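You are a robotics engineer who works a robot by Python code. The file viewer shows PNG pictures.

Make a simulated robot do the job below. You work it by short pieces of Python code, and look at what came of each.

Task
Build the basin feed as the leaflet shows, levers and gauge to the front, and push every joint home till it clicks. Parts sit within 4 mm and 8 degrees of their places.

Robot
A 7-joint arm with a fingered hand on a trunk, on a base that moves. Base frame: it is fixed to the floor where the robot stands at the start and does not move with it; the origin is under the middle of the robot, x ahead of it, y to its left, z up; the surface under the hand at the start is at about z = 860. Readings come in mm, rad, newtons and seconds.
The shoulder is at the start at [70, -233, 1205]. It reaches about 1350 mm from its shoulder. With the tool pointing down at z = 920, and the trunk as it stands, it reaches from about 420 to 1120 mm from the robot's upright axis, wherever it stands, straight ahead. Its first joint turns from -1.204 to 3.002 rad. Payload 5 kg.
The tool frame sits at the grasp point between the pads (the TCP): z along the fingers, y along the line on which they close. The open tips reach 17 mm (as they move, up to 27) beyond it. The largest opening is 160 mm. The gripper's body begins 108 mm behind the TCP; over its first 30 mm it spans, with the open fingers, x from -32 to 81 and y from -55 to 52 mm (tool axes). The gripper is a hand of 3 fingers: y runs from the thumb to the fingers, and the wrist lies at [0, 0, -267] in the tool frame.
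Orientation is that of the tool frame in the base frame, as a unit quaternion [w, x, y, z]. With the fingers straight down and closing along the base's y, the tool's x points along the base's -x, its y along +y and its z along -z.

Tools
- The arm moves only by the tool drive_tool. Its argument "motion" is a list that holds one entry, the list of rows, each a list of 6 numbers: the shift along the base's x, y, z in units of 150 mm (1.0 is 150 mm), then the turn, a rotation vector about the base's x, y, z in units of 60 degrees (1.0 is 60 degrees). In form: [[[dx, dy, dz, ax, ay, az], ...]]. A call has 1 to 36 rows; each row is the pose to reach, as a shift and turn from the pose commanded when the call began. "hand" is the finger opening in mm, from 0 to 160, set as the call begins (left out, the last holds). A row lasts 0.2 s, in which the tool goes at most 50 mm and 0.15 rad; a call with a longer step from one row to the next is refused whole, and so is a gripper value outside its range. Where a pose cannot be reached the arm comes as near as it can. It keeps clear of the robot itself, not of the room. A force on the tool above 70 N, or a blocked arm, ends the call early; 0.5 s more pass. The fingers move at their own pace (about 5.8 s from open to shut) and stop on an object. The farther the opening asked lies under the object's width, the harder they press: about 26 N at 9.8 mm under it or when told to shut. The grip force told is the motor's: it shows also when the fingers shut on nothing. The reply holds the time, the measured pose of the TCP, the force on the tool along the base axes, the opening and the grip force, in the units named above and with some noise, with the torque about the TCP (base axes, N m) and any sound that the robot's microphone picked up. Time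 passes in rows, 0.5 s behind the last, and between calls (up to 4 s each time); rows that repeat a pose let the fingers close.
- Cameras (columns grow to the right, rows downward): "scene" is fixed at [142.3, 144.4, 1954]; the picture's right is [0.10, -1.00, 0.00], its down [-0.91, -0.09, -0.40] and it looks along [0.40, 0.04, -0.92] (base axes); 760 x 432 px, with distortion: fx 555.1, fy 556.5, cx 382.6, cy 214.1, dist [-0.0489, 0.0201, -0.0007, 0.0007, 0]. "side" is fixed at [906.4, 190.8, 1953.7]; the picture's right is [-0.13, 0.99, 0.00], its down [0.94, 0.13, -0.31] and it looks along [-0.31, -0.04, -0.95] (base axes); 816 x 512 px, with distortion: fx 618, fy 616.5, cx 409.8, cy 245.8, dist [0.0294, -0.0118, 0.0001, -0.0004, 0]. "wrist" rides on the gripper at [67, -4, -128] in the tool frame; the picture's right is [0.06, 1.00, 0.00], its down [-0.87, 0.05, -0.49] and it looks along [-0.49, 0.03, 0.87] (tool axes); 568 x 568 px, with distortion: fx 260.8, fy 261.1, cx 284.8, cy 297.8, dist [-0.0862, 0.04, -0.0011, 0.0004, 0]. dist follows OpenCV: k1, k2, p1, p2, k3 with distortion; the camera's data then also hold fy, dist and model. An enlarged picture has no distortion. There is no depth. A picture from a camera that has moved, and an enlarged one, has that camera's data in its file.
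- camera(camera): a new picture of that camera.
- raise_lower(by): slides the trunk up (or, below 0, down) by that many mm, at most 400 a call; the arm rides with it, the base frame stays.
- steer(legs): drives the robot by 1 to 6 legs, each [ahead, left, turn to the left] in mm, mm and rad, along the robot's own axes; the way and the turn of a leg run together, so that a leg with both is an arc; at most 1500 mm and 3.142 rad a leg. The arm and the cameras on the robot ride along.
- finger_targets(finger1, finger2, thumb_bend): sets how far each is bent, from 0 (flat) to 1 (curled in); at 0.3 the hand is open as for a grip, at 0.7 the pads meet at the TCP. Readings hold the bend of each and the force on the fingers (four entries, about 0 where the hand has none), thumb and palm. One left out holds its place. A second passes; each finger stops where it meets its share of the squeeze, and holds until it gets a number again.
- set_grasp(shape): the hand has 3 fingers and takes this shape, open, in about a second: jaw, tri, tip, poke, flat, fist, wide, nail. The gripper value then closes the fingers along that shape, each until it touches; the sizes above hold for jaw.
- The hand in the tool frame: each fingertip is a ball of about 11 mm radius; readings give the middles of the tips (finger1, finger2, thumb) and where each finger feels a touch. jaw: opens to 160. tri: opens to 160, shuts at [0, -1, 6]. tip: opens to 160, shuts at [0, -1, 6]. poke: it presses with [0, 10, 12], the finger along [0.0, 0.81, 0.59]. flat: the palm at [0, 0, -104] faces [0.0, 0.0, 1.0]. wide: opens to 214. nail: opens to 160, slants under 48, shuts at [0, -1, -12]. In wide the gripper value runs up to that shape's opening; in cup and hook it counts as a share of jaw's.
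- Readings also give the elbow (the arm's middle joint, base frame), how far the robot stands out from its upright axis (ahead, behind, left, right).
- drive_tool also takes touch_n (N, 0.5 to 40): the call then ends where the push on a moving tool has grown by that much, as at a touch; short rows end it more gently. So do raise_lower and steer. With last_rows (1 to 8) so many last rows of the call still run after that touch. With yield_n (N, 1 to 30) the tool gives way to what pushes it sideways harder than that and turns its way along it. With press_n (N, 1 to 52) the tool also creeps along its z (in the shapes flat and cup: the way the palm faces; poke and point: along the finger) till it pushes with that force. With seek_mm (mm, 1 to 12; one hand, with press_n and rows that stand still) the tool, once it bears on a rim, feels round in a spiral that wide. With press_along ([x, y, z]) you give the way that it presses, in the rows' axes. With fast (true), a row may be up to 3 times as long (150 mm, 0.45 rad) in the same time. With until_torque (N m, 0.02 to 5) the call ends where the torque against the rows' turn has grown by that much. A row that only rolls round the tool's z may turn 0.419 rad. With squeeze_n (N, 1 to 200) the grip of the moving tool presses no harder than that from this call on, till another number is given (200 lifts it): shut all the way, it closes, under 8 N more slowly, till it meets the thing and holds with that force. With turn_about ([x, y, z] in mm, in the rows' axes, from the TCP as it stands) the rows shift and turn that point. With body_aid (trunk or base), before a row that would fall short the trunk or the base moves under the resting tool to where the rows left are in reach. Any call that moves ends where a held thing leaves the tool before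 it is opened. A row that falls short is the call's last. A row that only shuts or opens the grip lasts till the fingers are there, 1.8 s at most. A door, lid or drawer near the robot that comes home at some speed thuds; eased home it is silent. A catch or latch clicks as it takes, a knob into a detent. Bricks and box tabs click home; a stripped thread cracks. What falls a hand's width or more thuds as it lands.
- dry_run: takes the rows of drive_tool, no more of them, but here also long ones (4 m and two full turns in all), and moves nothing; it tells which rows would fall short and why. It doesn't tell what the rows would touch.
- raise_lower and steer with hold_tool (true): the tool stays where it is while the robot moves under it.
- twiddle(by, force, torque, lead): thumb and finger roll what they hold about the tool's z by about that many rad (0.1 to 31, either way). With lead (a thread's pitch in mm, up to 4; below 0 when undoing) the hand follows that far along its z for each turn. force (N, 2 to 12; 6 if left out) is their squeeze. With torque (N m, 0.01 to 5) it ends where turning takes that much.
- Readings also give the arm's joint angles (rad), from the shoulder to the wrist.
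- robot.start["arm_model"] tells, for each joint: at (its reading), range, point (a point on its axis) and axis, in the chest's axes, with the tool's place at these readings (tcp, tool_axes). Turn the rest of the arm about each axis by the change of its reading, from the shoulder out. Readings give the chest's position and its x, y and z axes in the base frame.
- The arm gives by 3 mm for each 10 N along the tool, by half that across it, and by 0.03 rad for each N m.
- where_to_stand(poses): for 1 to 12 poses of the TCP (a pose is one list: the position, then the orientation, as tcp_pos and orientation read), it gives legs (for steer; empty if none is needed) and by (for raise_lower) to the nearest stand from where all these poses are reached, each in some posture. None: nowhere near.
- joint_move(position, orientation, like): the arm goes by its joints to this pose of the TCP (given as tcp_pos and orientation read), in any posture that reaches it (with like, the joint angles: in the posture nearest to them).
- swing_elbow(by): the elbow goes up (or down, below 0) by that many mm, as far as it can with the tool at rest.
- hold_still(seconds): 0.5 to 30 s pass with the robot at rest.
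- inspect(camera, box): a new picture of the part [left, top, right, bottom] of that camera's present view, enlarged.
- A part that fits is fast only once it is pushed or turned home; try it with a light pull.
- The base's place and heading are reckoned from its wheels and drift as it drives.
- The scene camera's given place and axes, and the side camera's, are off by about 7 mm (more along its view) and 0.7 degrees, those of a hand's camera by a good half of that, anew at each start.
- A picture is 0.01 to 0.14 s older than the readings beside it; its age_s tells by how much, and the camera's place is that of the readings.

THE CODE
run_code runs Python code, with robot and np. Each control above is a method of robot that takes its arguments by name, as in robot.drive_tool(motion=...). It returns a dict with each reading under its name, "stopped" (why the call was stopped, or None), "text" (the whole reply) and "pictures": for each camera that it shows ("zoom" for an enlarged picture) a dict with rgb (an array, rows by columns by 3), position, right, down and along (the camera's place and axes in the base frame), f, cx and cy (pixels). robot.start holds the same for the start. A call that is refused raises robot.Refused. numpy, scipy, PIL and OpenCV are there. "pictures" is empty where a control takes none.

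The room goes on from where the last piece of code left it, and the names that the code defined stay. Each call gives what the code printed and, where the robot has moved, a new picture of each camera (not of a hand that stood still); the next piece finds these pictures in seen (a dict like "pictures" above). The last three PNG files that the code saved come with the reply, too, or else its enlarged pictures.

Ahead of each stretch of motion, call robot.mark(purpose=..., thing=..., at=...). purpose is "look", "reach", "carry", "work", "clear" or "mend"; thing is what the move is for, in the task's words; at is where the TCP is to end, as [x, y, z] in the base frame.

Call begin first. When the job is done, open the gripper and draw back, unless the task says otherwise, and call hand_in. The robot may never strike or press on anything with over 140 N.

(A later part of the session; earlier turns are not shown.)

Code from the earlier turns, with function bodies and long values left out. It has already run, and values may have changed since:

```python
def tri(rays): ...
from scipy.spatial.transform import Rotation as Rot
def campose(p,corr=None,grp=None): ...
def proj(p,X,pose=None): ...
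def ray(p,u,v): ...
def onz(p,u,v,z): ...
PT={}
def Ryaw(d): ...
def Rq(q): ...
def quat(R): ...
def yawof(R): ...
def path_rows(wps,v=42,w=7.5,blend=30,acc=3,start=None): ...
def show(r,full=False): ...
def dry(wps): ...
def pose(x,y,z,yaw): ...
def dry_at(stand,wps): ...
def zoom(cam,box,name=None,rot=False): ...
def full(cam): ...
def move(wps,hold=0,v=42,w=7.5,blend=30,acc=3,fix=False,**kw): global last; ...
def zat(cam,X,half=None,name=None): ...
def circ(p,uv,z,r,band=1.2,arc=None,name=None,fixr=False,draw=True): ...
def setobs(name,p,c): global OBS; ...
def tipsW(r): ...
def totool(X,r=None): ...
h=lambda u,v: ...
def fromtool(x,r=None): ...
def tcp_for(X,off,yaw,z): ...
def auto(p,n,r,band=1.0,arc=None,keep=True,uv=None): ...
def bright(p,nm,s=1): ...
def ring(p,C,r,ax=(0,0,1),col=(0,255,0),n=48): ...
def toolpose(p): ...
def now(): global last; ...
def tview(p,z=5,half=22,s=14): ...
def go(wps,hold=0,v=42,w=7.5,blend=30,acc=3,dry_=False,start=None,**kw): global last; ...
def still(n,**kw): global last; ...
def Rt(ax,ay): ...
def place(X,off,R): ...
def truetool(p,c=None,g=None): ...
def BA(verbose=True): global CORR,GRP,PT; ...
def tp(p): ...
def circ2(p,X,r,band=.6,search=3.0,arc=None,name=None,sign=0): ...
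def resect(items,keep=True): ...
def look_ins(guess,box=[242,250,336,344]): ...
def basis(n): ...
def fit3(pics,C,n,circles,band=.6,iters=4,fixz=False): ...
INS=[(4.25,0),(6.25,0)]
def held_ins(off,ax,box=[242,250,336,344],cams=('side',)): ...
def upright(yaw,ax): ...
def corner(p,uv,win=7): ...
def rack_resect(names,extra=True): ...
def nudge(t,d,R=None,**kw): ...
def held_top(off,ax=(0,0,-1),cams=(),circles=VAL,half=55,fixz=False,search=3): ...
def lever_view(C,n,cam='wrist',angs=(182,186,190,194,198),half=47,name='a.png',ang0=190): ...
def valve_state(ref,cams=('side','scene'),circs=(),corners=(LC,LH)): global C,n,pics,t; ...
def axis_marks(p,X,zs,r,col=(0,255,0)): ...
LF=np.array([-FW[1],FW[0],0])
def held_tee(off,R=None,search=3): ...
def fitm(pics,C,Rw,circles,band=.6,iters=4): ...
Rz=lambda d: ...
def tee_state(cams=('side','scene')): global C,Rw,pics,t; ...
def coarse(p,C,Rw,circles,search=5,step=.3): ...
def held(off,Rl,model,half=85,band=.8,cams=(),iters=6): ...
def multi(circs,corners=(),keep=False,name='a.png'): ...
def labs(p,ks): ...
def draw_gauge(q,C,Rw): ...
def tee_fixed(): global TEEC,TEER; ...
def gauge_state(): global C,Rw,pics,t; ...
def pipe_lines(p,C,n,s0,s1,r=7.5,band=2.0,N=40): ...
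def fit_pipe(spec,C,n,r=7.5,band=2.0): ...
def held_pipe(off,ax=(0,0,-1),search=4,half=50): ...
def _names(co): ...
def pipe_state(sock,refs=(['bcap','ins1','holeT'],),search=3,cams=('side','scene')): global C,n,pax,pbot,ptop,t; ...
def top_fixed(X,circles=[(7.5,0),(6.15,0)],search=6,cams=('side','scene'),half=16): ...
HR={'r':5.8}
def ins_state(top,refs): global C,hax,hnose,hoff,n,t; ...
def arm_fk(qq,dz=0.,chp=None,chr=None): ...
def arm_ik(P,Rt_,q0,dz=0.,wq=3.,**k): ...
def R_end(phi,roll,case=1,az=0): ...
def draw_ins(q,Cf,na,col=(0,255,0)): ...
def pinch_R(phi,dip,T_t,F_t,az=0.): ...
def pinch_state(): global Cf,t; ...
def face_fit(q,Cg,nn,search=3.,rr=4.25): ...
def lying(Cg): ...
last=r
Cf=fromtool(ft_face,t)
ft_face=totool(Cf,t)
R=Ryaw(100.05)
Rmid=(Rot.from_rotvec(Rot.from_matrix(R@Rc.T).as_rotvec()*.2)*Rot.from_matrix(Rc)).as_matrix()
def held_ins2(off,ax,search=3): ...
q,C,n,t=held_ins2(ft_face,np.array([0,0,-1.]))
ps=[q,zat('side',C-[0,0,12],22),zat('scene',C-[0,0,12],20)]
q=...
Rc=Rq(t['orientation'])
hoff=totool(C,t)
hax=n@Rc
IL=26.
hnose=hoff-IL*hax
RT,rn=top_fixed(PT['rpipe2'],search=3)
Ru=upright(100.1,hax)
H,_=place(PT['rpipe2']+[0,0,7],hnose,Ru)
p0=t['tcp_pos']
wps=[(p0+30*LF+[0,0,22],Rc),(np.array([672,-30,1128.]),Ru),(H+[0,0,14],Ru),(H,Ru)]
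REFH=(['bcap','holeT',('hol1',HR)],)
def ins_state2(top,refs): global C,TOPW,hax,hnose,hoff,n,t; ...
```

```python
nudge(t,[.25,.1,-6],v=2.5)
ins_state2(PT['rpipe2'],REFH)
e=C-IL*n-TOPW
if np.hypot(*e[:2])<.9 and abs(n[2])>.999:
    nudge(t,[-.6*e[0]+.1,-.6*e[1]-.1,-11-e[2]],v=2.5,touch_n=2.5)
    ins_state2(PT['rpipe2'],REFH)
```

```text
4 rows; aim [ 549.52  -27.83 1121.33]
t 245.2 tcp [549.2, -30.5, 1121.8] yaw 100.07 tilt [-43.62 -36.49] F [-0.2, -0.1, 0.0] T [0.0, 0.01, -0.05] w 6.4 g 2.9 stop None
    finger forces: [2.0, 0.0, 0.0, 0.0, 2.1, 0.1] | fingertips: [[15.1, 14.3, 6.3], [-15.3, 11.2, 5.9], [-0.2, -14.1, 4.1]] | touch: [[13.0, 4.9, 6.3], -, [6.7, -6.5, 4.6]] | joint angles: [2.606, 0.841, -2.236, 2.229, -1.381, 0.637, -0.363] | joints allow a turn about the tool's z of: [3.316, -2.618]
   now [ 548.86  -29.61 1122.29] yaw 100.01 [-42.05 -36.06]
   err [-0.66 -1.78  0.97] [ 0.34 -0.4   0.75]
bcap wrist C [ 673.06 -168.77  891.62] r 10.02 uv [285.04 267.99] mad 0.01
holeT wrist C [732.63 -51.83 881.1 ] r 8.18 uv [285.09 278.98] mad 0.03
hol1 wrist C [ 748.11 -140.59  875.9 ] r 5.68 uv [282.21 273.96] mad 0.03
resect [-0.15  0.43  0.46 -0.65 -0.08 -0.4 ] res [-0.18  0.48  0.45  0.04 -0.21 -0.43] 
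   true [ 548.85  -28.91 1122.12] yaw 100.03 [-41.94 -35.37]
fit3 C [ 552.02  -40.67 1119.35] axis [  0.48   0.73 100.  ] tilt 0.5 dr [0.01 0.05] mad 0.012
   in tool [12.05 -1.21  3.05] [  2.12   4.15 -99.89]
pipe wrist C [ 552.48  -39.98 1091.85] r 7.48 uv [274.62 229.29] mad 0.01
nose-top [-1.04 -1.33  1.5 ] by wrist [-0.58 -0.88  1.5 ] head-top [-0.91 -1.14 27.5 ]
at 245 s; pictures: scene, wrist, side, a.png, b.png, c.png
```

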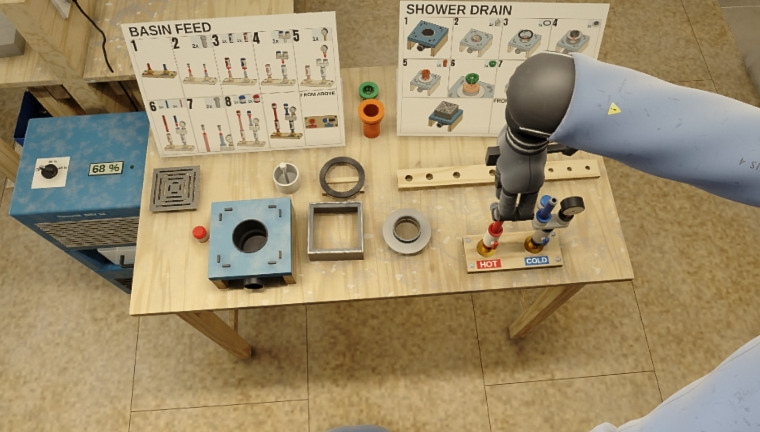

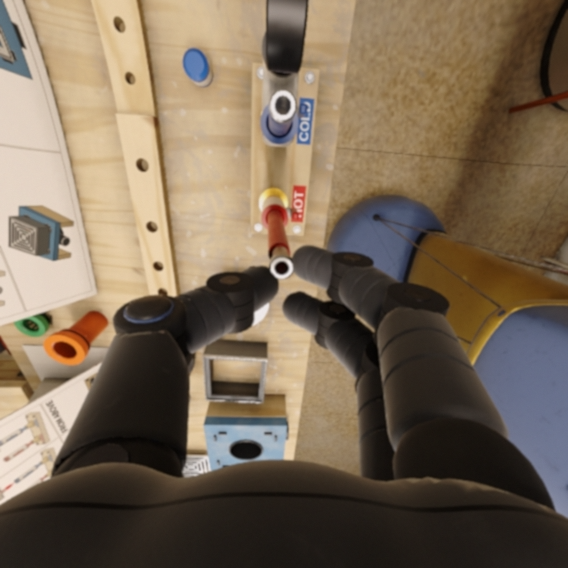

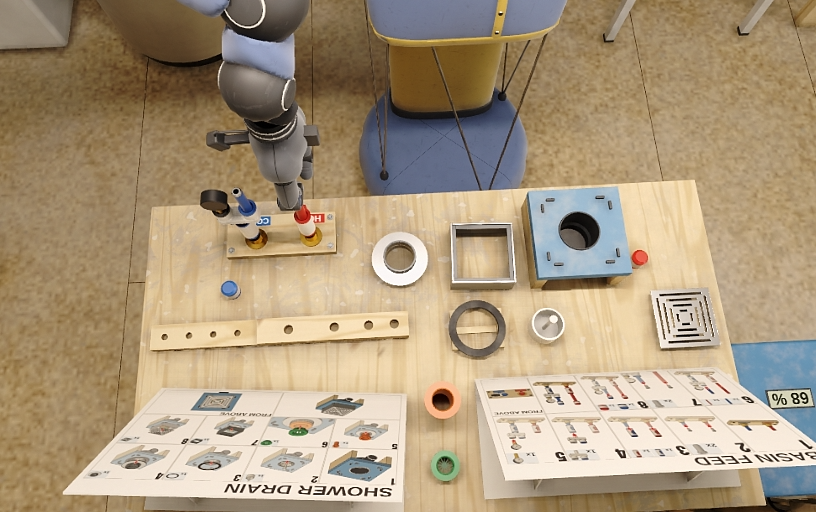

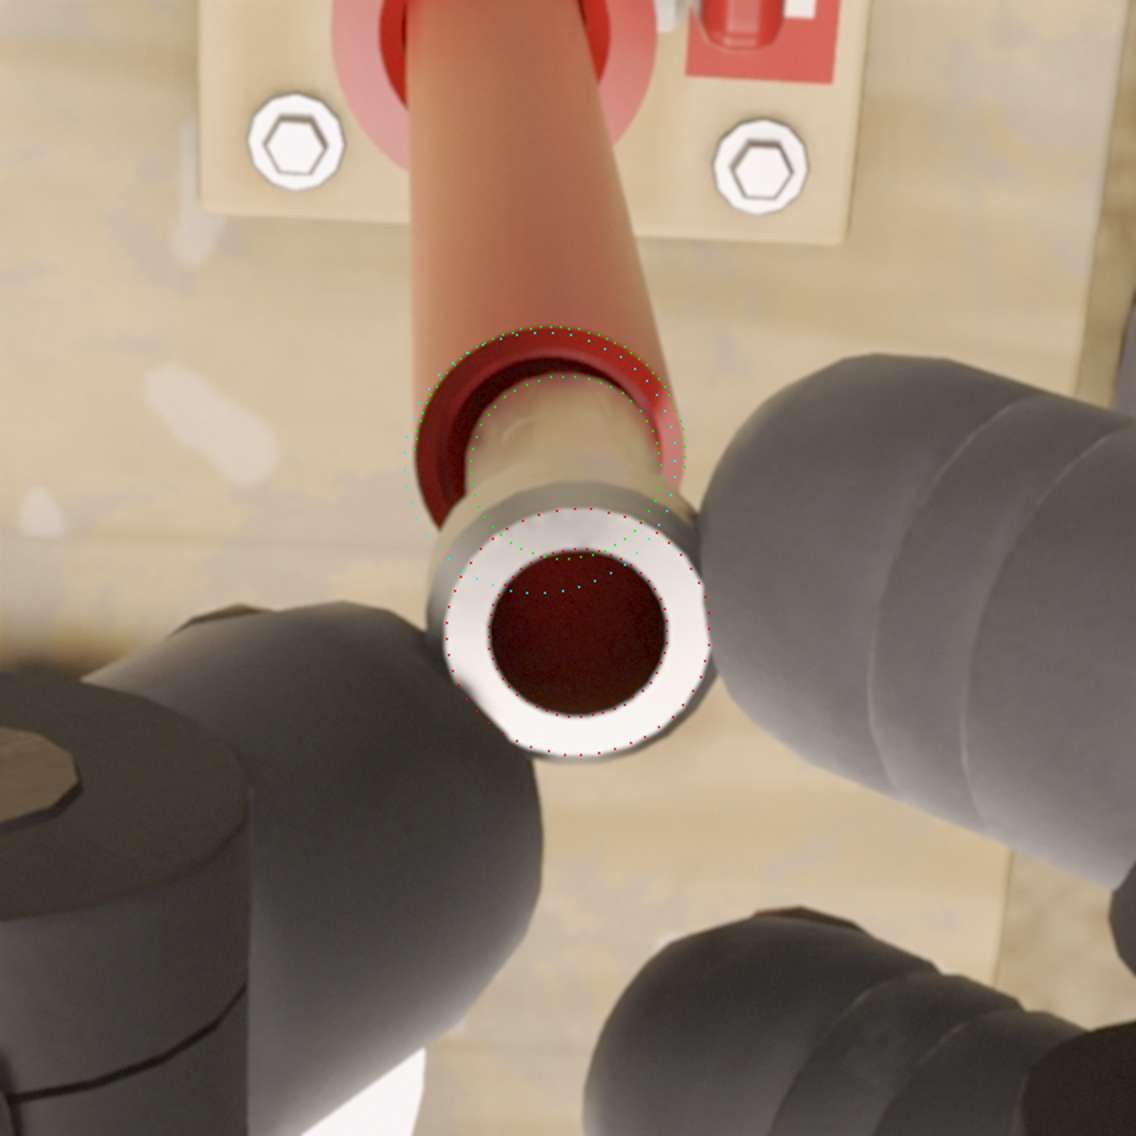

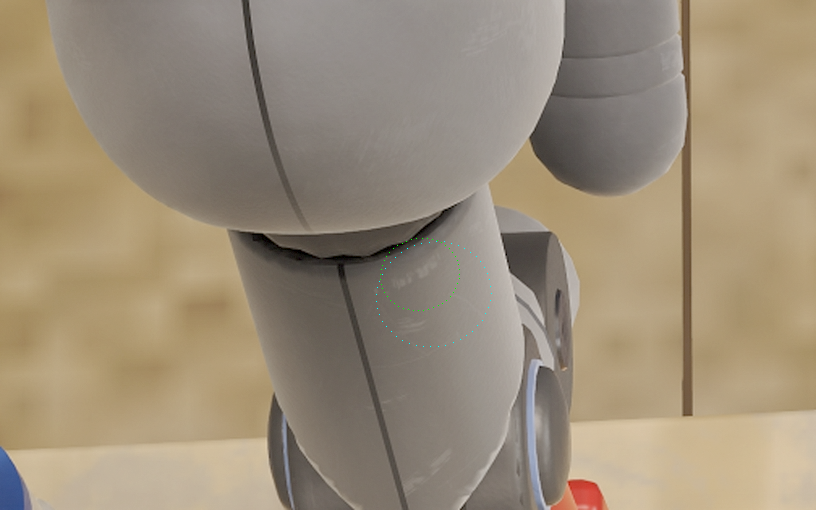

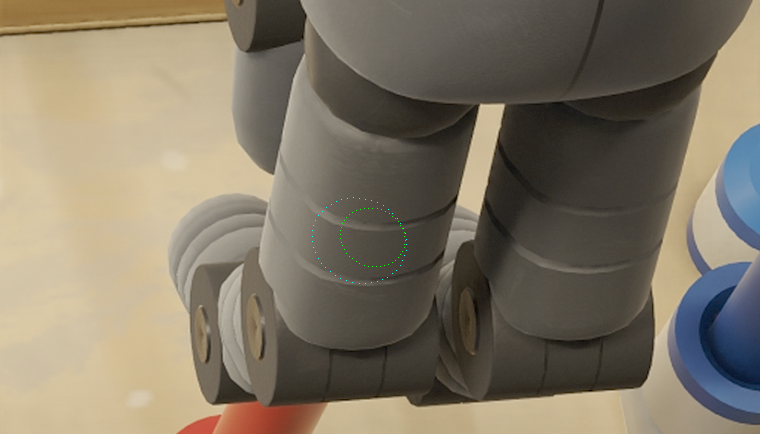

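```python
Rc=Rq(t['orientation'])
go([(t['tcp_pos']+[.45,.6,-.8],Rc),(t['tcp_pos']+[.45,.6,-4.5],Rc)],v=1.6,acc=1,blend=.3,start=t)
ins_state2(PT['rpipe2'],REFH)
e=C-IL*n-TOPW
if np.hypot(*e[:2])<1.0 and abs(n[2])>.998 and e[2]<-1:
    e2=C-TOPW
    nudge(t,[-.6*e2[0],-.6*e2[1],-11.5-e[2]],v=2.5,touch_n=2.5)
    ins_state2(PT['rpipe2'],REFH)
```

```text
4 rows; aim [ 549.3   -28.31 1117.62]
t 246.5 tcp [548.5, -29.4, 1118.8] yaw 100.07 tilt [-43.62 -36.49] F [-0.1, 0.4, -0.2] T [0.01, -0.03, 0.05] w 6.4 g 2.9 stop None
    finger forces: [2.0, 0.1, 0.2, 0.0, 2.1, 0.0] | fingertips: [[15.1, 14.3, 6.3], [-15.3, 11.2, 5.9], [-0.2, -14.1, 4.1]] | touch: [[13.4, 5.1, 6.1], -, [7.4, -6.1, 4.8]] | joint angles: [2.599, 0.843, -2.236, 2.231, -1.377, 0.63, -0.36] | joints allow a turn about the tool's z of: [3.316, -2.618]
   now [ 549.6   -28.08 1118.93] yaw 100.00 [-43.35 -35.91]
   err [0.3  0.22 1.31] [-0.56  1.39 -0.51]
bcap wrist C [ 672.74 -167.99  891.62] r 10.03 uv [284.25 274.3 ] mad 0.01
holeT wrist C [732.31 -51.01 881.1 ] r 8.18 uv [286.92 281.95] mad 0.03
hol1 wrist C [ 747.75 -139.81  875.9 ] r 5.68 uv [282.98 276.22] mad 0.02
resect [-0.24  0.    0.23  0.17 -0.31 -0.23] res [-0.19  0.45  0.5  -0.13 -0.27 -0.35] 
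   true [ 549.85  -27.93 1118.7 ] yaw 100.00 [-42.93 -35.99]
fit3 C [ 553.01  -39.7  1115.93] axis [ 0.56  0.9  99.99] tilt 0.6 dr [0.01 0.05] mad 0.013
   in tool [12.06 -1.2   3.05] [  2.     4.15 -99.89]
pipe wrist C [ 552.64  -39.58 1091.85] r 7.54 uv [283.87 236.23] mad 0.01
nose-top [-0.07 -0.41 -1.92] by wrist [ 0.23 -0.35 -1.92] head-top [ 0.08 -0.17 24.08]
5 rows; aim [ 549.63  -27.86 1109.12]
t 247.8 tcp [549.6, -28.6, 1108.5] yaw 100.07 tilt [-43.62 -36.49] F [0.3, 0.0, 0.5] T [0.02, -0.01, -0.01] w 6.4 g 3.3 stop None
    finger forces: [2.0, 0.0, 0.0, 0.0, 2.1, 0.0] | fingertips: [[15.1, 14.3, 6.3], [-15.3, 11.2, 5.9], [-0.2, -14.1, 4.1]] | touch: [[12.9, 4.5, 6.1], -, [7.1, -5.8, 5.5]] | joint angles: [2.583, 0.846, -2.236, 2.239, -1.368, 0.613, -0.349] | joints allow a turn about the tool's z of: [3.316, -2.618]
   now [ 549.83  -28.93 1108.61] yaw 99.92 [-43.82 -36.41]
   err [ 0.2  -1.07 -0.51] [-0.48  0.84 -1.4 ]
bcap wrist C [ 672.97 -169.1   891.62] r 10.02 uv [284.12 265.12] mad 0.01
holeT wrist C [732.62 -52.32 881.1 ] r 8.18 uv [281.74 275.97] mad 0.03
hol1 wrist C [ 747.96 -141.04  875.9 ] r 5.66 uv [283.18 270.69] mad 0.02
resect [-0.14  0.8   0.39 -0.73  0.13 -1.1 ] res [-0.14  0.34  0.66  0.17 -0.39 -0.36] 
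   true [ 549.73  -27.93 1108.68] yaw 99.98 [-43.57 -35.6 ]
fit3 C [ 552.87  -39.7  1105.9 ] axis [  0.36   0.63 100.  ] tilt 0.4 dr [0.   0.05] mad 0.015
   in tool [12.06 -1.2   3.05] [  2.19   4.44 -99.88]
pipe wrist C [ 552.93  -39.75 1091.85] r 7.48 uv [283.31 265.45] mad 0.01
nose-top [ -0.15  -0.34 -11.94] by wrist [ -0.15  -0.12 -11.94] head-top [-0.06 -0.17 14.05]
at 248 s; pictures: scene, wrist, side, a.png, b.png, c.png
```

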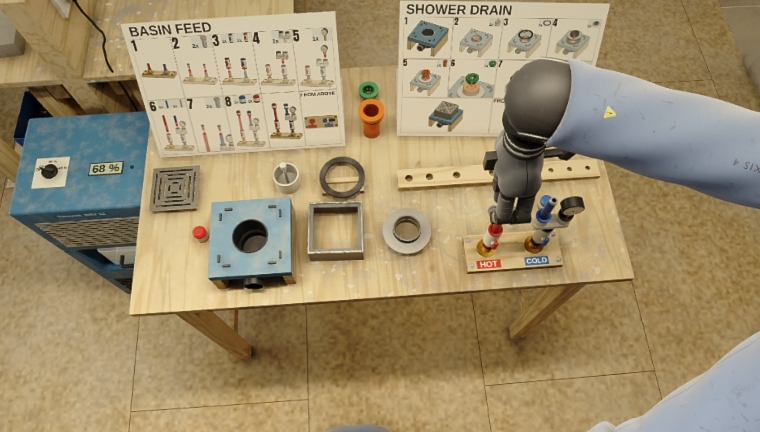

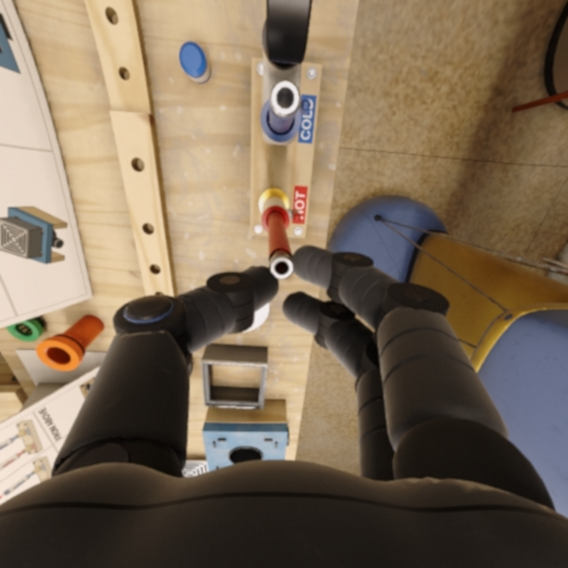

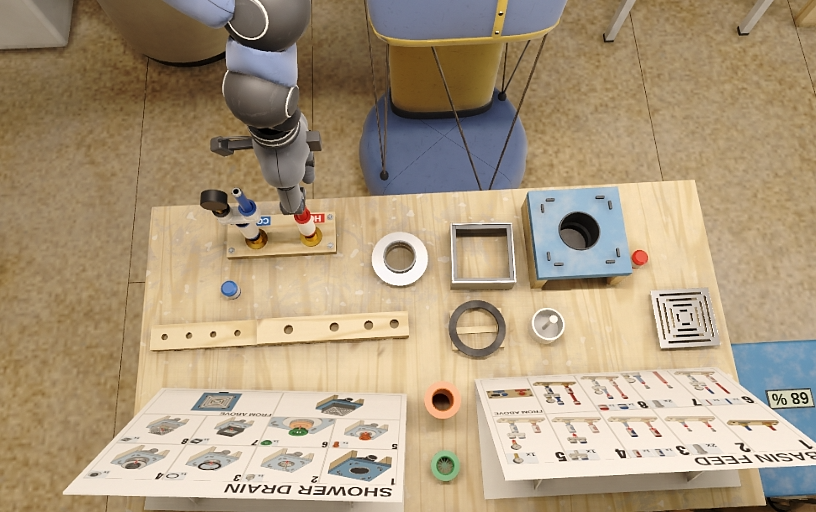

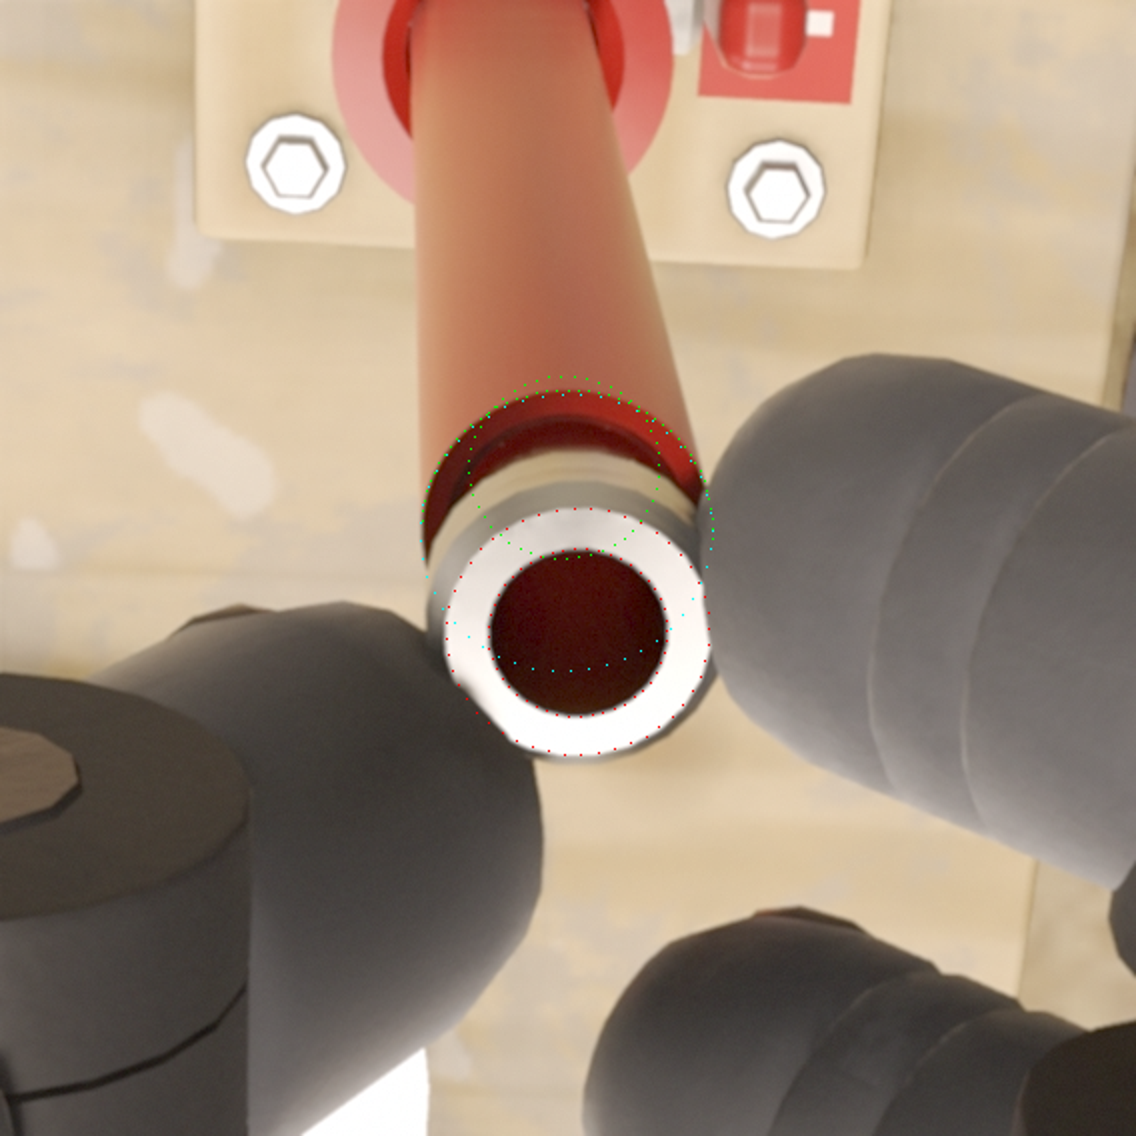

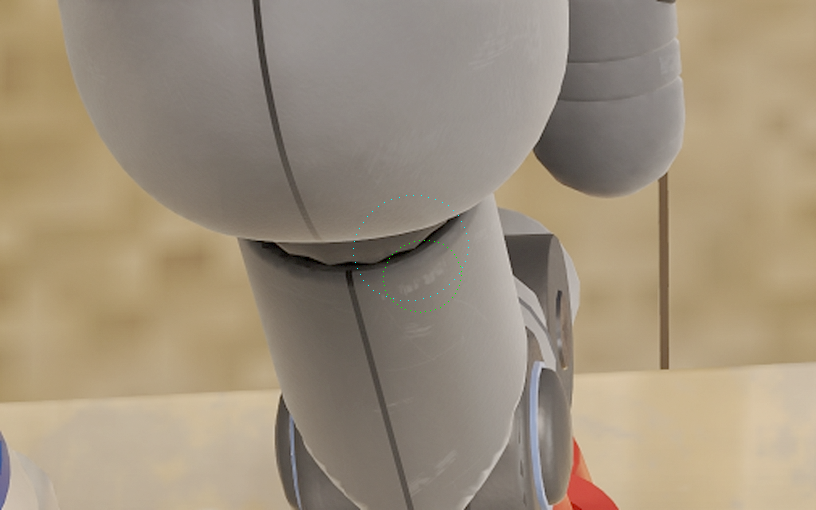

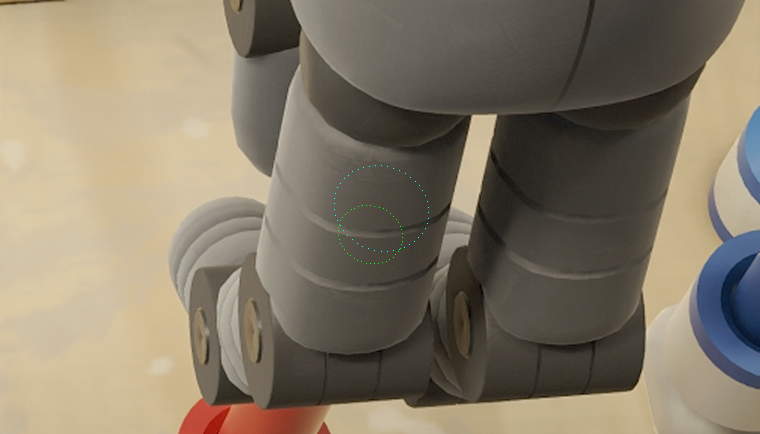

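```python
robot.mark(purpose='clear',thing='insert',at=t['tcp_pos'].tolist())
still(1,hand=24,squeeze_n=200)
t=multi(*REFH)
q,C,n,t=held_ins2(totool(PT['rpipe2']+[0,0,5],t),hax,3);print(C-PT['rpipe2'])
bright(q,'a.png',1)
ps=[zat('side',PT['rcap']-[0,20,0],50),zat('scene',PT['rcap']-[0,20,0],42)]
for q,nm in zip(ps,'bc'):
    print(circ2(q,PT['rcap'],10,.6,2,name='rcap')[0]-PT['rcap']);bright(q,nm+'.png',1)
R=Ryaw(100.05);coff=np.array([0,3.4,-7.])
H,_=place(PT['rcap'],[0,3.4,36],R)
wps=[(t['tcp_pos']+[0,0,32],Rq(t['orientation'])),(np.r_[H[:2],1045],R),(H,R)]
go(wps,v=42,blend=40,dry_=True,start=t)
```

```text
t 249.1 tcp [549.6, -28.6, 1108.6] yaw 100.07 tilt [-43.62 -36.49] F [0.4, -0.1, -0.4] T [0.05, 0.0, -0.05] w 22.3 g 0.0 stop None
    mean force: [-0.12, 0.0, 0.24] | finger forces: [0.1, 0.1, 0.1, 0.0, 0.0, 0.0] | fingertips: [[14.9, 22.9, 7.1], [-14.6, 21.8, 6.5], [0.4, -24.3, 4.7]] | joint angles: [2.583, 0.846, -2.236, 2.239, -1.368, 0.613, -0.349] | joints allow a turn about the tool's z of: [3.316, -2.618]
   now [ 549.89  -29.02 1108.7 ] yaw 99.93 [-43.31 -36.35]
bcap wrist C [ 673.33 -168.91  891.62] r 10.04 uv [283.31 266.92] mad 0.01
holeT wrist C [733.1  -51.83 881.1 ] r 8.19 uv [280.74 278.27] mad 0.03
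hol1 wrist C [ 748.49 -140.78  875.9 ] r 5.68 uv [281.91 272.52] mad 0.02
resect [-0.11  0.34  0.82 -0.59  0.44 -0.65] res [-0.26  0.41  0.75 -0.09 -0.28 -0.26] 
   true [ 549.72  -28.28 1108.17] yaw 99.97 [-43.51 -35.79]
fit3 C [ 552.36  -39.21 1096.85] axis [-2.02  1.65 99.97] tilt 1.5 dr [0.03 0.1 ] mad 0.010
   in tool [10.91 -1.26 11.58] [  0.79   6.61 -99.78]
[-0.57  0.32  5.  ]
rcap side C [527.09 556.41 891.65] r 9.98 uv [465.62 262.14] mad 0.03
[-0.14 -0.03  0.  ]
rcap scene C [527.37 556.5  891.65] r 9.98 uv [332.35 211.56] mad 0.04
[0.14 0.05 0.  ]
20 every row is in reach
fingertips at the last pose, as now bent (base frame): [[510.0, 538.0, 920.0], [506.0, 568.0, 921.0], [554.0, 561.0, 923.0]]
at 249 s; pictures: scene, wrist, side, a.png, b.png, c.png
```

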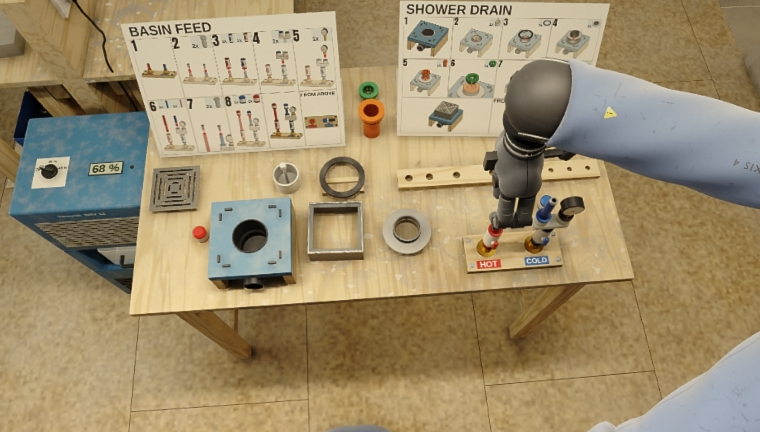

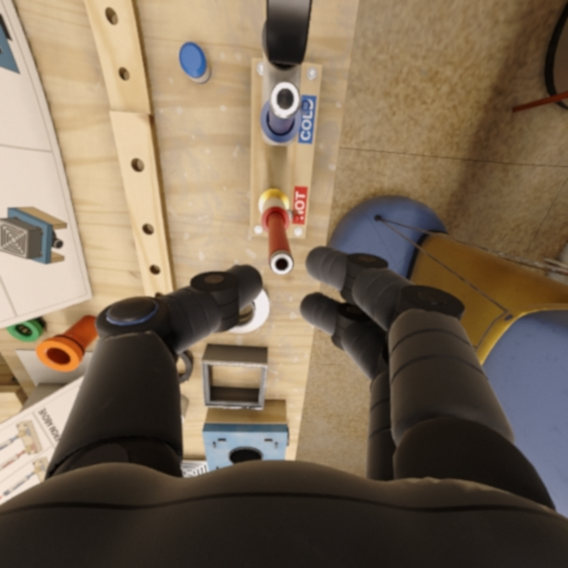

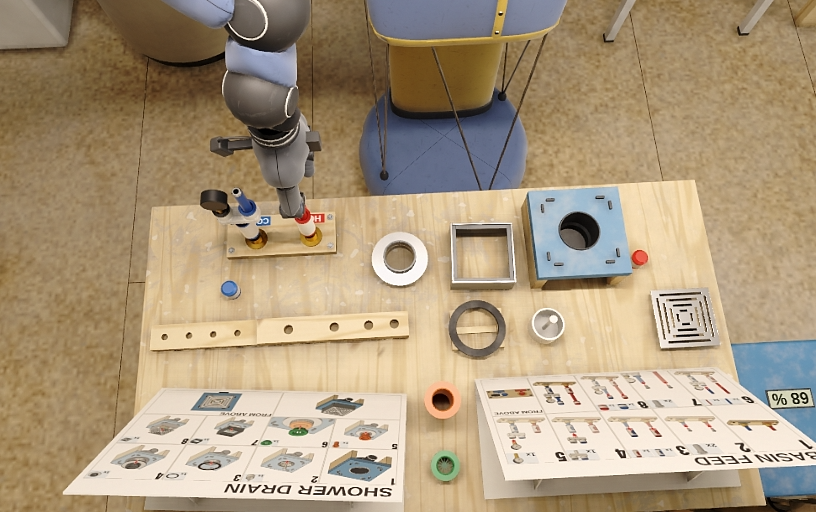

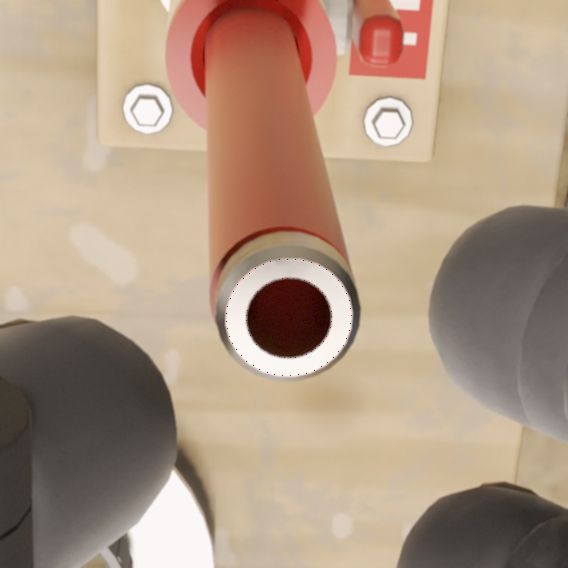

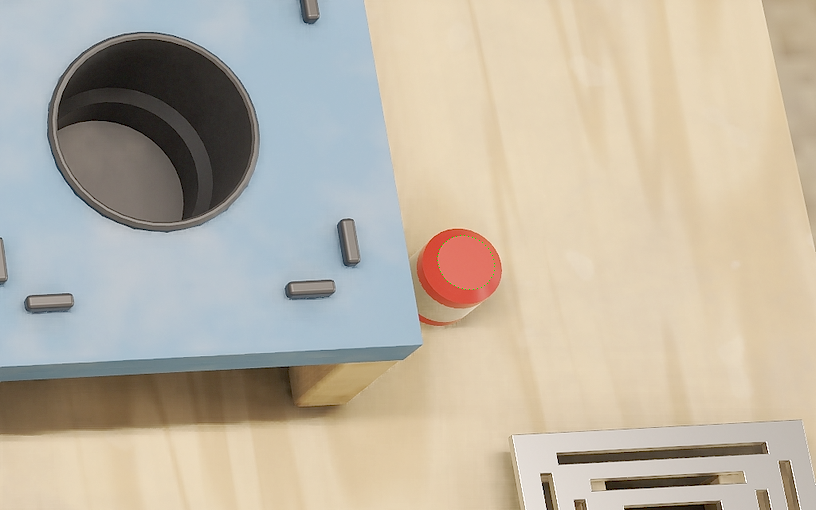

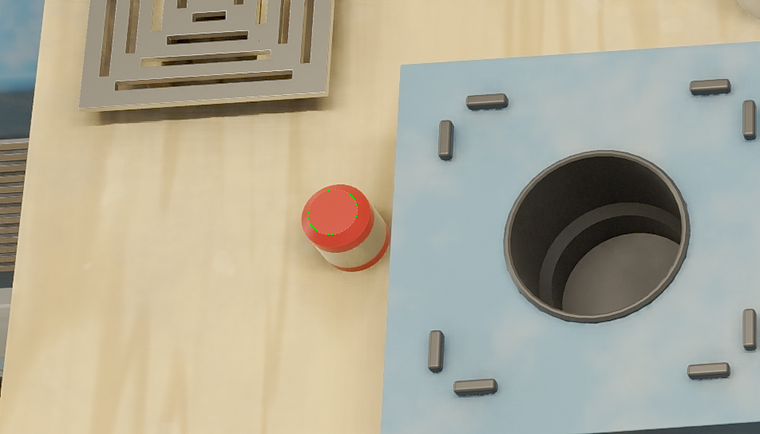

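```python
PT['insR']=C.copy()
Rk=Ryaw(92)
H,_=place(PT['rcap'],[0,3.4,40],Rk);GK,_=place(PT['rcap'],coff,Rk)
wps=[(t['tcp_pos']+[0,0,32],Rq(t['orientation'])),(np.r_[H[:2],1050],Rk),(H,Rk)]
qq=np.array(last['joint angles']);prev=t['tcp_pos'];mind=1e9
for P_,R_ in wps+[(GK,Rk)]:
    for a in np.linspace(.2,1,5):
        qq,e1,e2=arm_ik(prev+(P_-prev)*a,R_,qq);pts=arm_fk(qq)[2]
        S_=np.vstack([np.linspace(pts[i],pts[i+1],15) for i in range(1,6)]);mind=min(mind,np.linalg.norm(S_-PT['insR'],axis=1).min())
    prev=P_;print(qq.round(2),pts[3].round(),pts[4].round(),round(mind))
if mind>150:
    robot.mark(purpose='reach',thing='red cap',at=GK.tolist())
    go(wps,v=40,blend=40,start=t,hand=38,hold=1)
    print(last['elbow'])
    q=zat('wrist',PT['rcap'],70);t=tp(q);Cq,_,_=circ2(q,PT['rcap'],10,.6,3,name='rcap');print(totool(Cq,t));bright(q,'a.png',1)
```

```text
[ 2.61  0.83 -2.23  2.2  -1.4   0.66 -0.39] [ 348. -395. 1537.] [ 508.   -4. 1483.] 230
[ 2.22 -0.12 -1.93  1.62 -1.1   0.63  0.34] [ 484.  132. 1528.] [ 479.  536. 1393.] 230
[ 2.08 -0.15 -2.    1.65 -1.03  0.47  0.39] [ 519.  153. 1460.] [ 492.  539. 1282.] 230
[ 2.03 -0.16 -2.03  1.65 -1.    0.41  0.39] [ 530.  163. 1431.] [ 496.  541. 1238.] 230
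22 rows; aim [530.63 556.56 931.65]
t 254.3 tcp [529.5, 556.9, 931.3] yaw 92.27 tilt [1.39 1.44] F [-0.6, 0.8, -0.7] T [0.05, -0.01, -0.03] w 35.5 g 0.2 stop None
    finger forces: [0.0, 0.0, 0.0, 0.0, 0.0, 0.0] | fingertips: [[15.2, 28.9, 7.0], [-14.8, 28.5, 6.8], [0.2, -30.4, 4.9]] | joint angles: [2.089, -0.134, -1.984, 1.676, -1.033, 0.457, 0.394] | joints allow a turn about the tool's z of: [2.618, -2.269]
   now [529.43 557.26 932.88] yaw 92.36 [0.56 1.32]
   err [-1.19  0.7   1.24] [ 1.31 -0.56  6.25]
[521.0, 151.2, 1463.4]
rcap wrist C [527.43 555.45 891.65] r 10.01 uv [285.07 281.62] mad 0.02
[ 1.78  2.1  41.23]
at 254 s; pictures: scene, wrist, side, a.png
```

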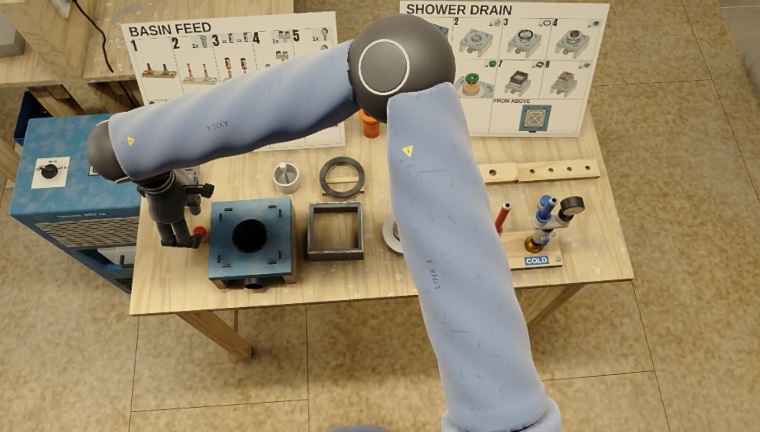

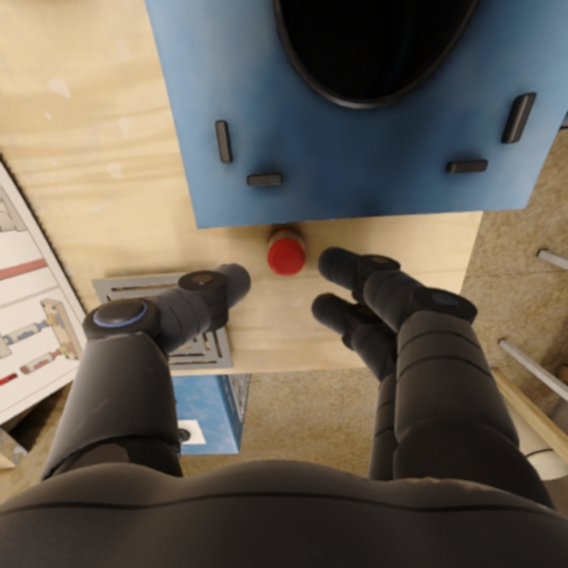

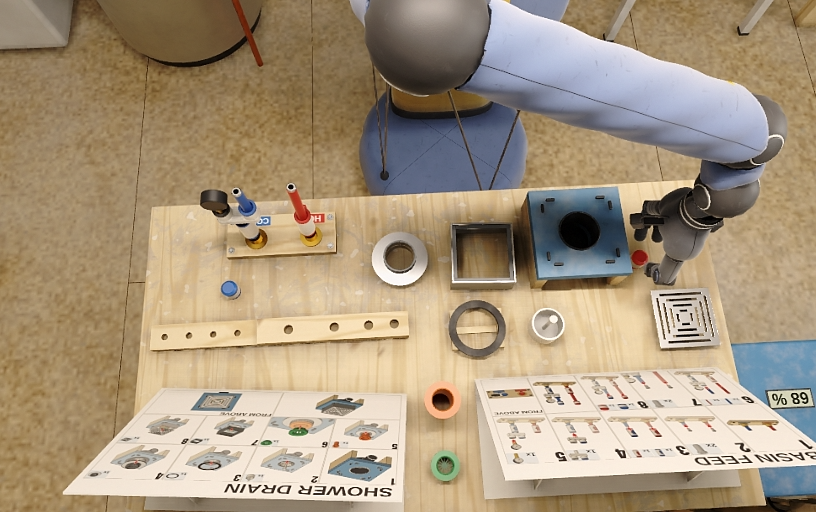

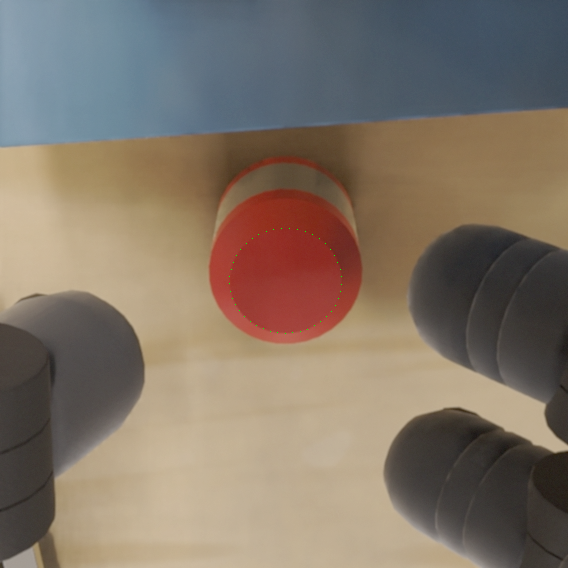

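```python
GK,_=place((Cq+PT['rcap'])/2+[0,-.2,0],coff,Rk)
go([(GK+[0,0,25],Rk),(GK,Rk)],v=9,acc=2,blend=8,start=t,hand=32,hold=1)
q=zat('wrist',PT['rcap'],70);t=tp(q);Cq,_,_=circ2(q,PT['rcap'],10,.6,3,name='rcap');e=totool(Cq,t);print(e)
def held_cap(off,ax=(0,0,-1),search=3):
    tt=tp(full('wrist'));Rr_=Rq(tt['orientation']);X_=fromtool(off,tt)
    q=zat('wrist',X_-[0,0,10],60)
    Cq,_,_=circ2(q,X_,10,.6,search)
    Cq,nq=fit3([q],Cq,Rr_@np.array(ax),[(10,0)])
    print('   in tool',totool(Cq,tt),nq@Rr_*100);return q,Cq,nq,tt
q,C,n,t=held_cap(e,search=1)
if np.abs(e-coff).max()<1.8:
    still(3,hand=0)
    q,C,n,t=held_cap([0,3.4,e[2]])
ring(q,C-31.6*n,14,n);ring(q,C-4*n,14,n,col=(255,255,0));bright(q,'a.png',2)
```

```text
8 rows; aim [530.73 555.87 884.65]
t 256.0 tcp [531.7, 555.0, 883.0] yaw 91.62 tilt [2.83 0.04] F [0.9, 0.3, -0.3] T [0.01, -0.01, -0.01] w 31.0 g 0.2 stop None
    finger forces: [0.0, 0.0, 0.1, 0.1, 0.0, 0.0] | fingertips: [[15.4, 26.6, 7.2], [-14.7, 26.2, 5.7], [0.2, -28.0, 4.7]] | joint angles: [2.033, -0.147, -2.025, 1.677, -1.005, 0.394, 0.41] | joints allow a turn about the tool's z of: [2.618, -2.269]
   now [532.06 554.96 882.92] yaw 91.78 [ 6.4  -0.73]
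   err [ 1.33 -0.91 -1.73] [-0.72 -6.4  -3.9 ]
rcap wrist C [527.04 555.19 891.65] r 9.94 uv [284.08 275.66] mad 0.02
[-0.38  4.95 -8.76]
None wrist C [527.03 555.22 891.65] r 9.93 uv [284.38 322.34] mad 0.02
fit3 C [526.98 555.62 890.94] axis [ -0.13   0.38 100.  ] tilt 0.2 dr [-0.] mad 0.012
   in tool [-0.81  5.   -8.06] [  -0.29   -0.52 -100.  ]
t 257.6 tcp [531.7, 554.9, 882.6] yaw 91.78 tilt [5.61 2.92] F [0.4, -0.4, -0.4] T [0.01, 0.02, -0.03] w 18.1 g 26.3 stop None
    mean force: [0.09, 0.05, 0.08] | finger forces: [11.2, 15.6, 0.1, 0.1, 23.0, 0.1] | fingertips: [[14.5, 17.6, 5.3], [-14.3, 20.3, 5.8], [-0.3, -18.0, 3.2]] | touch: [[9.2, 13.6, 4.6], [-11.1, 13.1, 6.4], [0.5, -10.9, 5.0]] | joint angles: [2.033, -0.147, -2.025, 1.679, -1.005, 0.393, 0.41] | joints allow a turn about the tool's z of: [2.618, -2.269]
   now [532.03 554.75 882.46] yaw 91.79 [7.06 0.02]
None wrist C [526.97 556.98 891.2 ] r 10.05 uv [297.11 341.76] mad 0.07
fit3 C [527.01 556.35 892.38] axis [-4.47  2.17 99.88] tilt 2.8 dr [-0.] mad 0.011
   in tool [-1.75  4.89 -9.95] [ -2.29   3.69 -99.91]
at 258 s; pictures: scene, wrist, side, a.png
```

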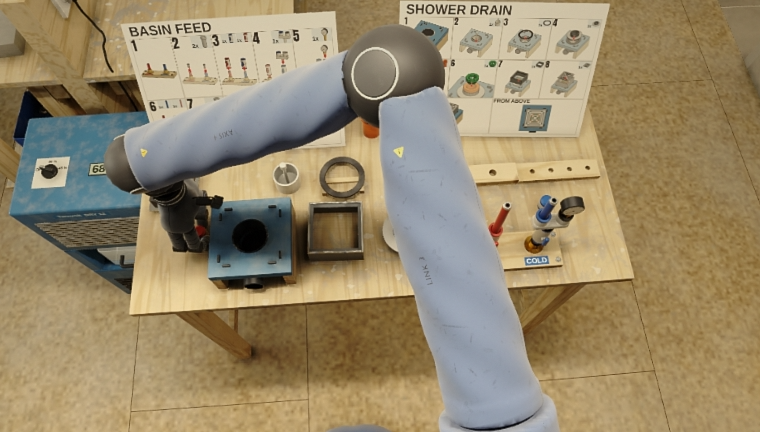

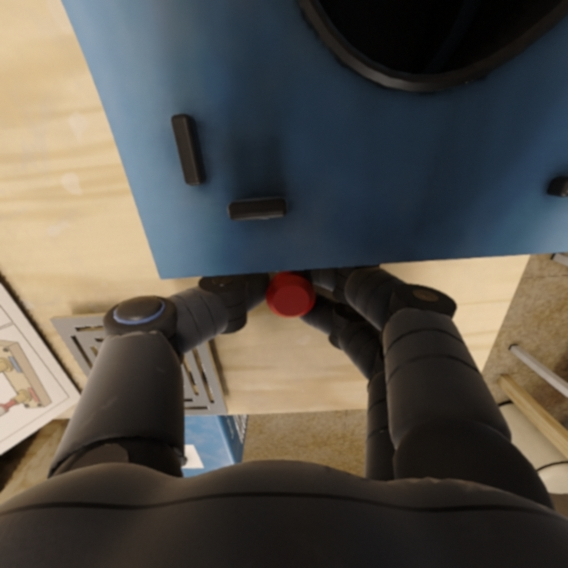

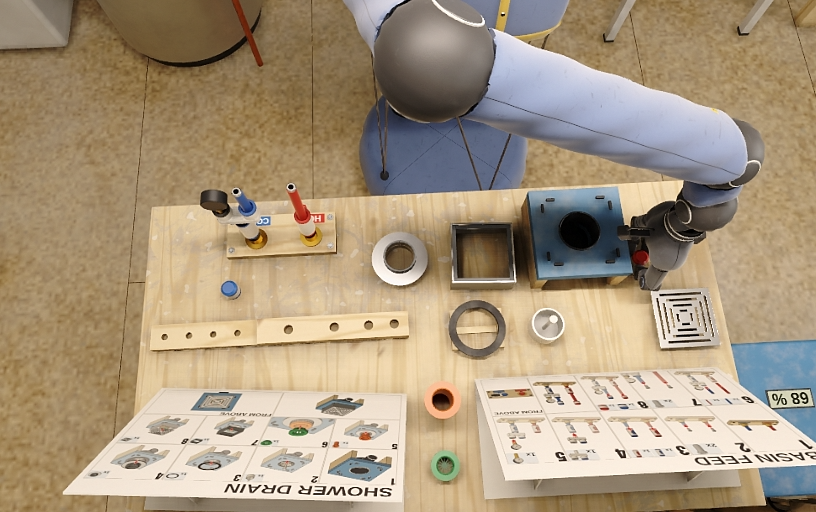

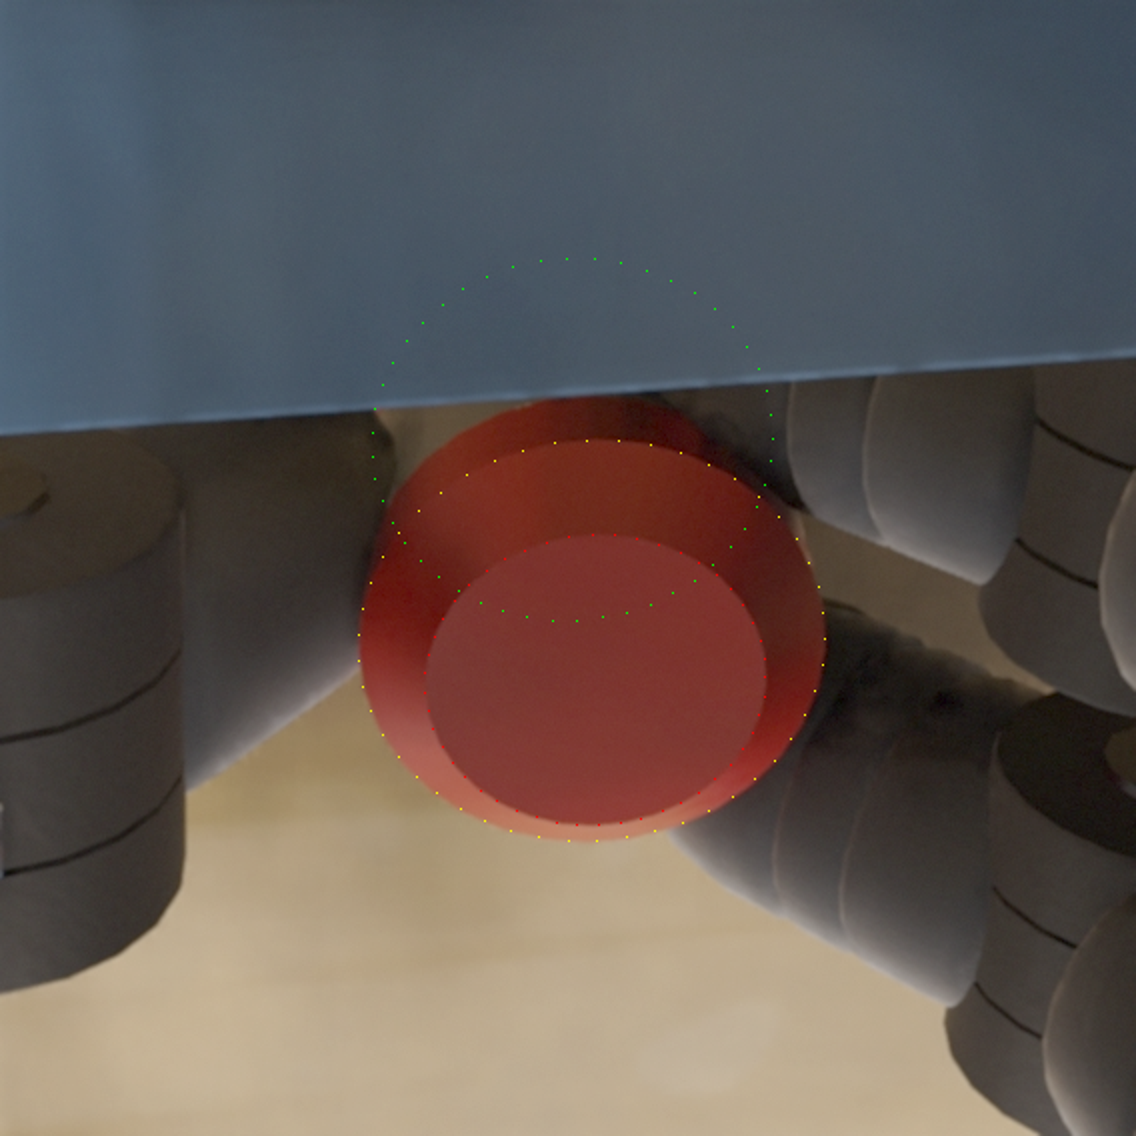

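```python
Rc=Rq(t['orientation']);hoff=totool(C,t);hax=n@Rc;CL=31.;hmouth=hoff-CL*hax
Ru=upright(98,hax);assert abs(yawof(Ru)-98)<1
H,_=place(PT['insR']+[0,0,7],hmouth,Ru)
p0=t['tcp_pos']
wps=[(p0+[0,5,140],Rc),(H+[0,90,18],Ru),(H+[0,0,16],Ru),(H,Ru)]
go(wps,v=32,blend=40,dry_=True,start=t)
robot.mark(purpose='carry',thing='red cap',at=(H-[0,0,25]).tolist())
go(wps,v=32,blend=40,acc=5,start=t,hold=1)
def cap_state(top,nom,refs,search=2):
    global t,C,n,hoff,hax
    t=multi(*refs)
    q,C,n,t=held_cap(hoff,hax,search)
    hoff=totool(C,t);hax=n@Rq(t['orientation'])
    print('mouth-top',C-CL*n-top,'cap-nominal',C-nom)
    ps=[q,zat('side',C-[0,0,25],24),zat('scene',C-[0,0,25],22)]
    for q,nm in zip(ps,'abc'):
        ring(q,top,6.3,col=(0,255,255));ring(q,C-CL*n,14,n);ring(q,C-4*n,14,n,col=(255,255,0));bright(q,nm+'.png',2 if nm=='a' else 1)
cap_state(PT['insR'],PT['hot'],REFH)
```

```text
27 every row is in reach
fingertips at the last pose, as now bent (base frame): [[541.0, -57.0, 1121.0], [534.0, -28.0, 1121.0], [574.0, -37.0, 1121.0]]
30 rows; aim [ 557.05  -40.09 1124.69]
t 264.5 tcp [556.8, -41.2, 1126.8] yaw 98.11 tilt [-43.52  13.93] F [0.4, -0.5, 0.0] T [0.01, -0.01, -0.01] w 16.8 g 18.2 stop None
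    finger forces: [8.2, 11.7, 0.1, 0.0, 15.4, 0.0] | fingertips: [[15.0, 17.4, 6.1], [-15.2, 19.6, 6.2], [0.0, -19.0, 3.7]] | touch: [[7.9, 13.7, 6.6], [-10.9, 12.2, 6.2], [1.0, -10.0, 5.1]] | joint angles: [2.62, 0.888, -2.248, 2.208, -1.381, 0.644, -0.377] | joints allow a turn about the tool's z of: [3.316, -2.618]
   now [ 556.91  -39.29 1126.86] yaw 98.18 [-44.37  14.27]
   err [-0.14  0.8   2.17] [-3.17  4.55  3.23]
bcap wrist C [ 673.94 -166.74  891.62] r 10.02 uv [276.32 279.7 ] mad 0.02
holeT wrist C [733.49 -49.93 881.1 ] r 8.17 uv [280.77 288.13] mad 0.03
hol1 wrist C [ 748.89 -138.61  875.9 ] r 5.66 uv [276.35 285.97] mad 0.02
resect [ 0.75 -0.25 -0.25  1.17  0.63  0.59] res [ 0.11  0.16  0.51  0.19 -0.39 -0.42] 
   true [ 556.19  -39.95 1126.89] yaw 98.17 [-44.96  12.95]
None wrist C [ 552.72  -39.55 1137.07] r 10.09 uv [279.16 322.51] mad 0.06
fit3 C [ 552.74  -39.62 1137.16] axis [ 3.02 -2.27 99.93] tilt 2.2 dr [-0.] mad 0.008
   in tool [ -1.01   3.79 -10.1 ] [  0.76   1.6  -99.98]
mouth-top [-0.55  0.29  9.33] cap-nominal [ -3.29   1.76 202.38]
at 264 s; pictures: scene, wrist, side, a.png, b.png, c.png
```

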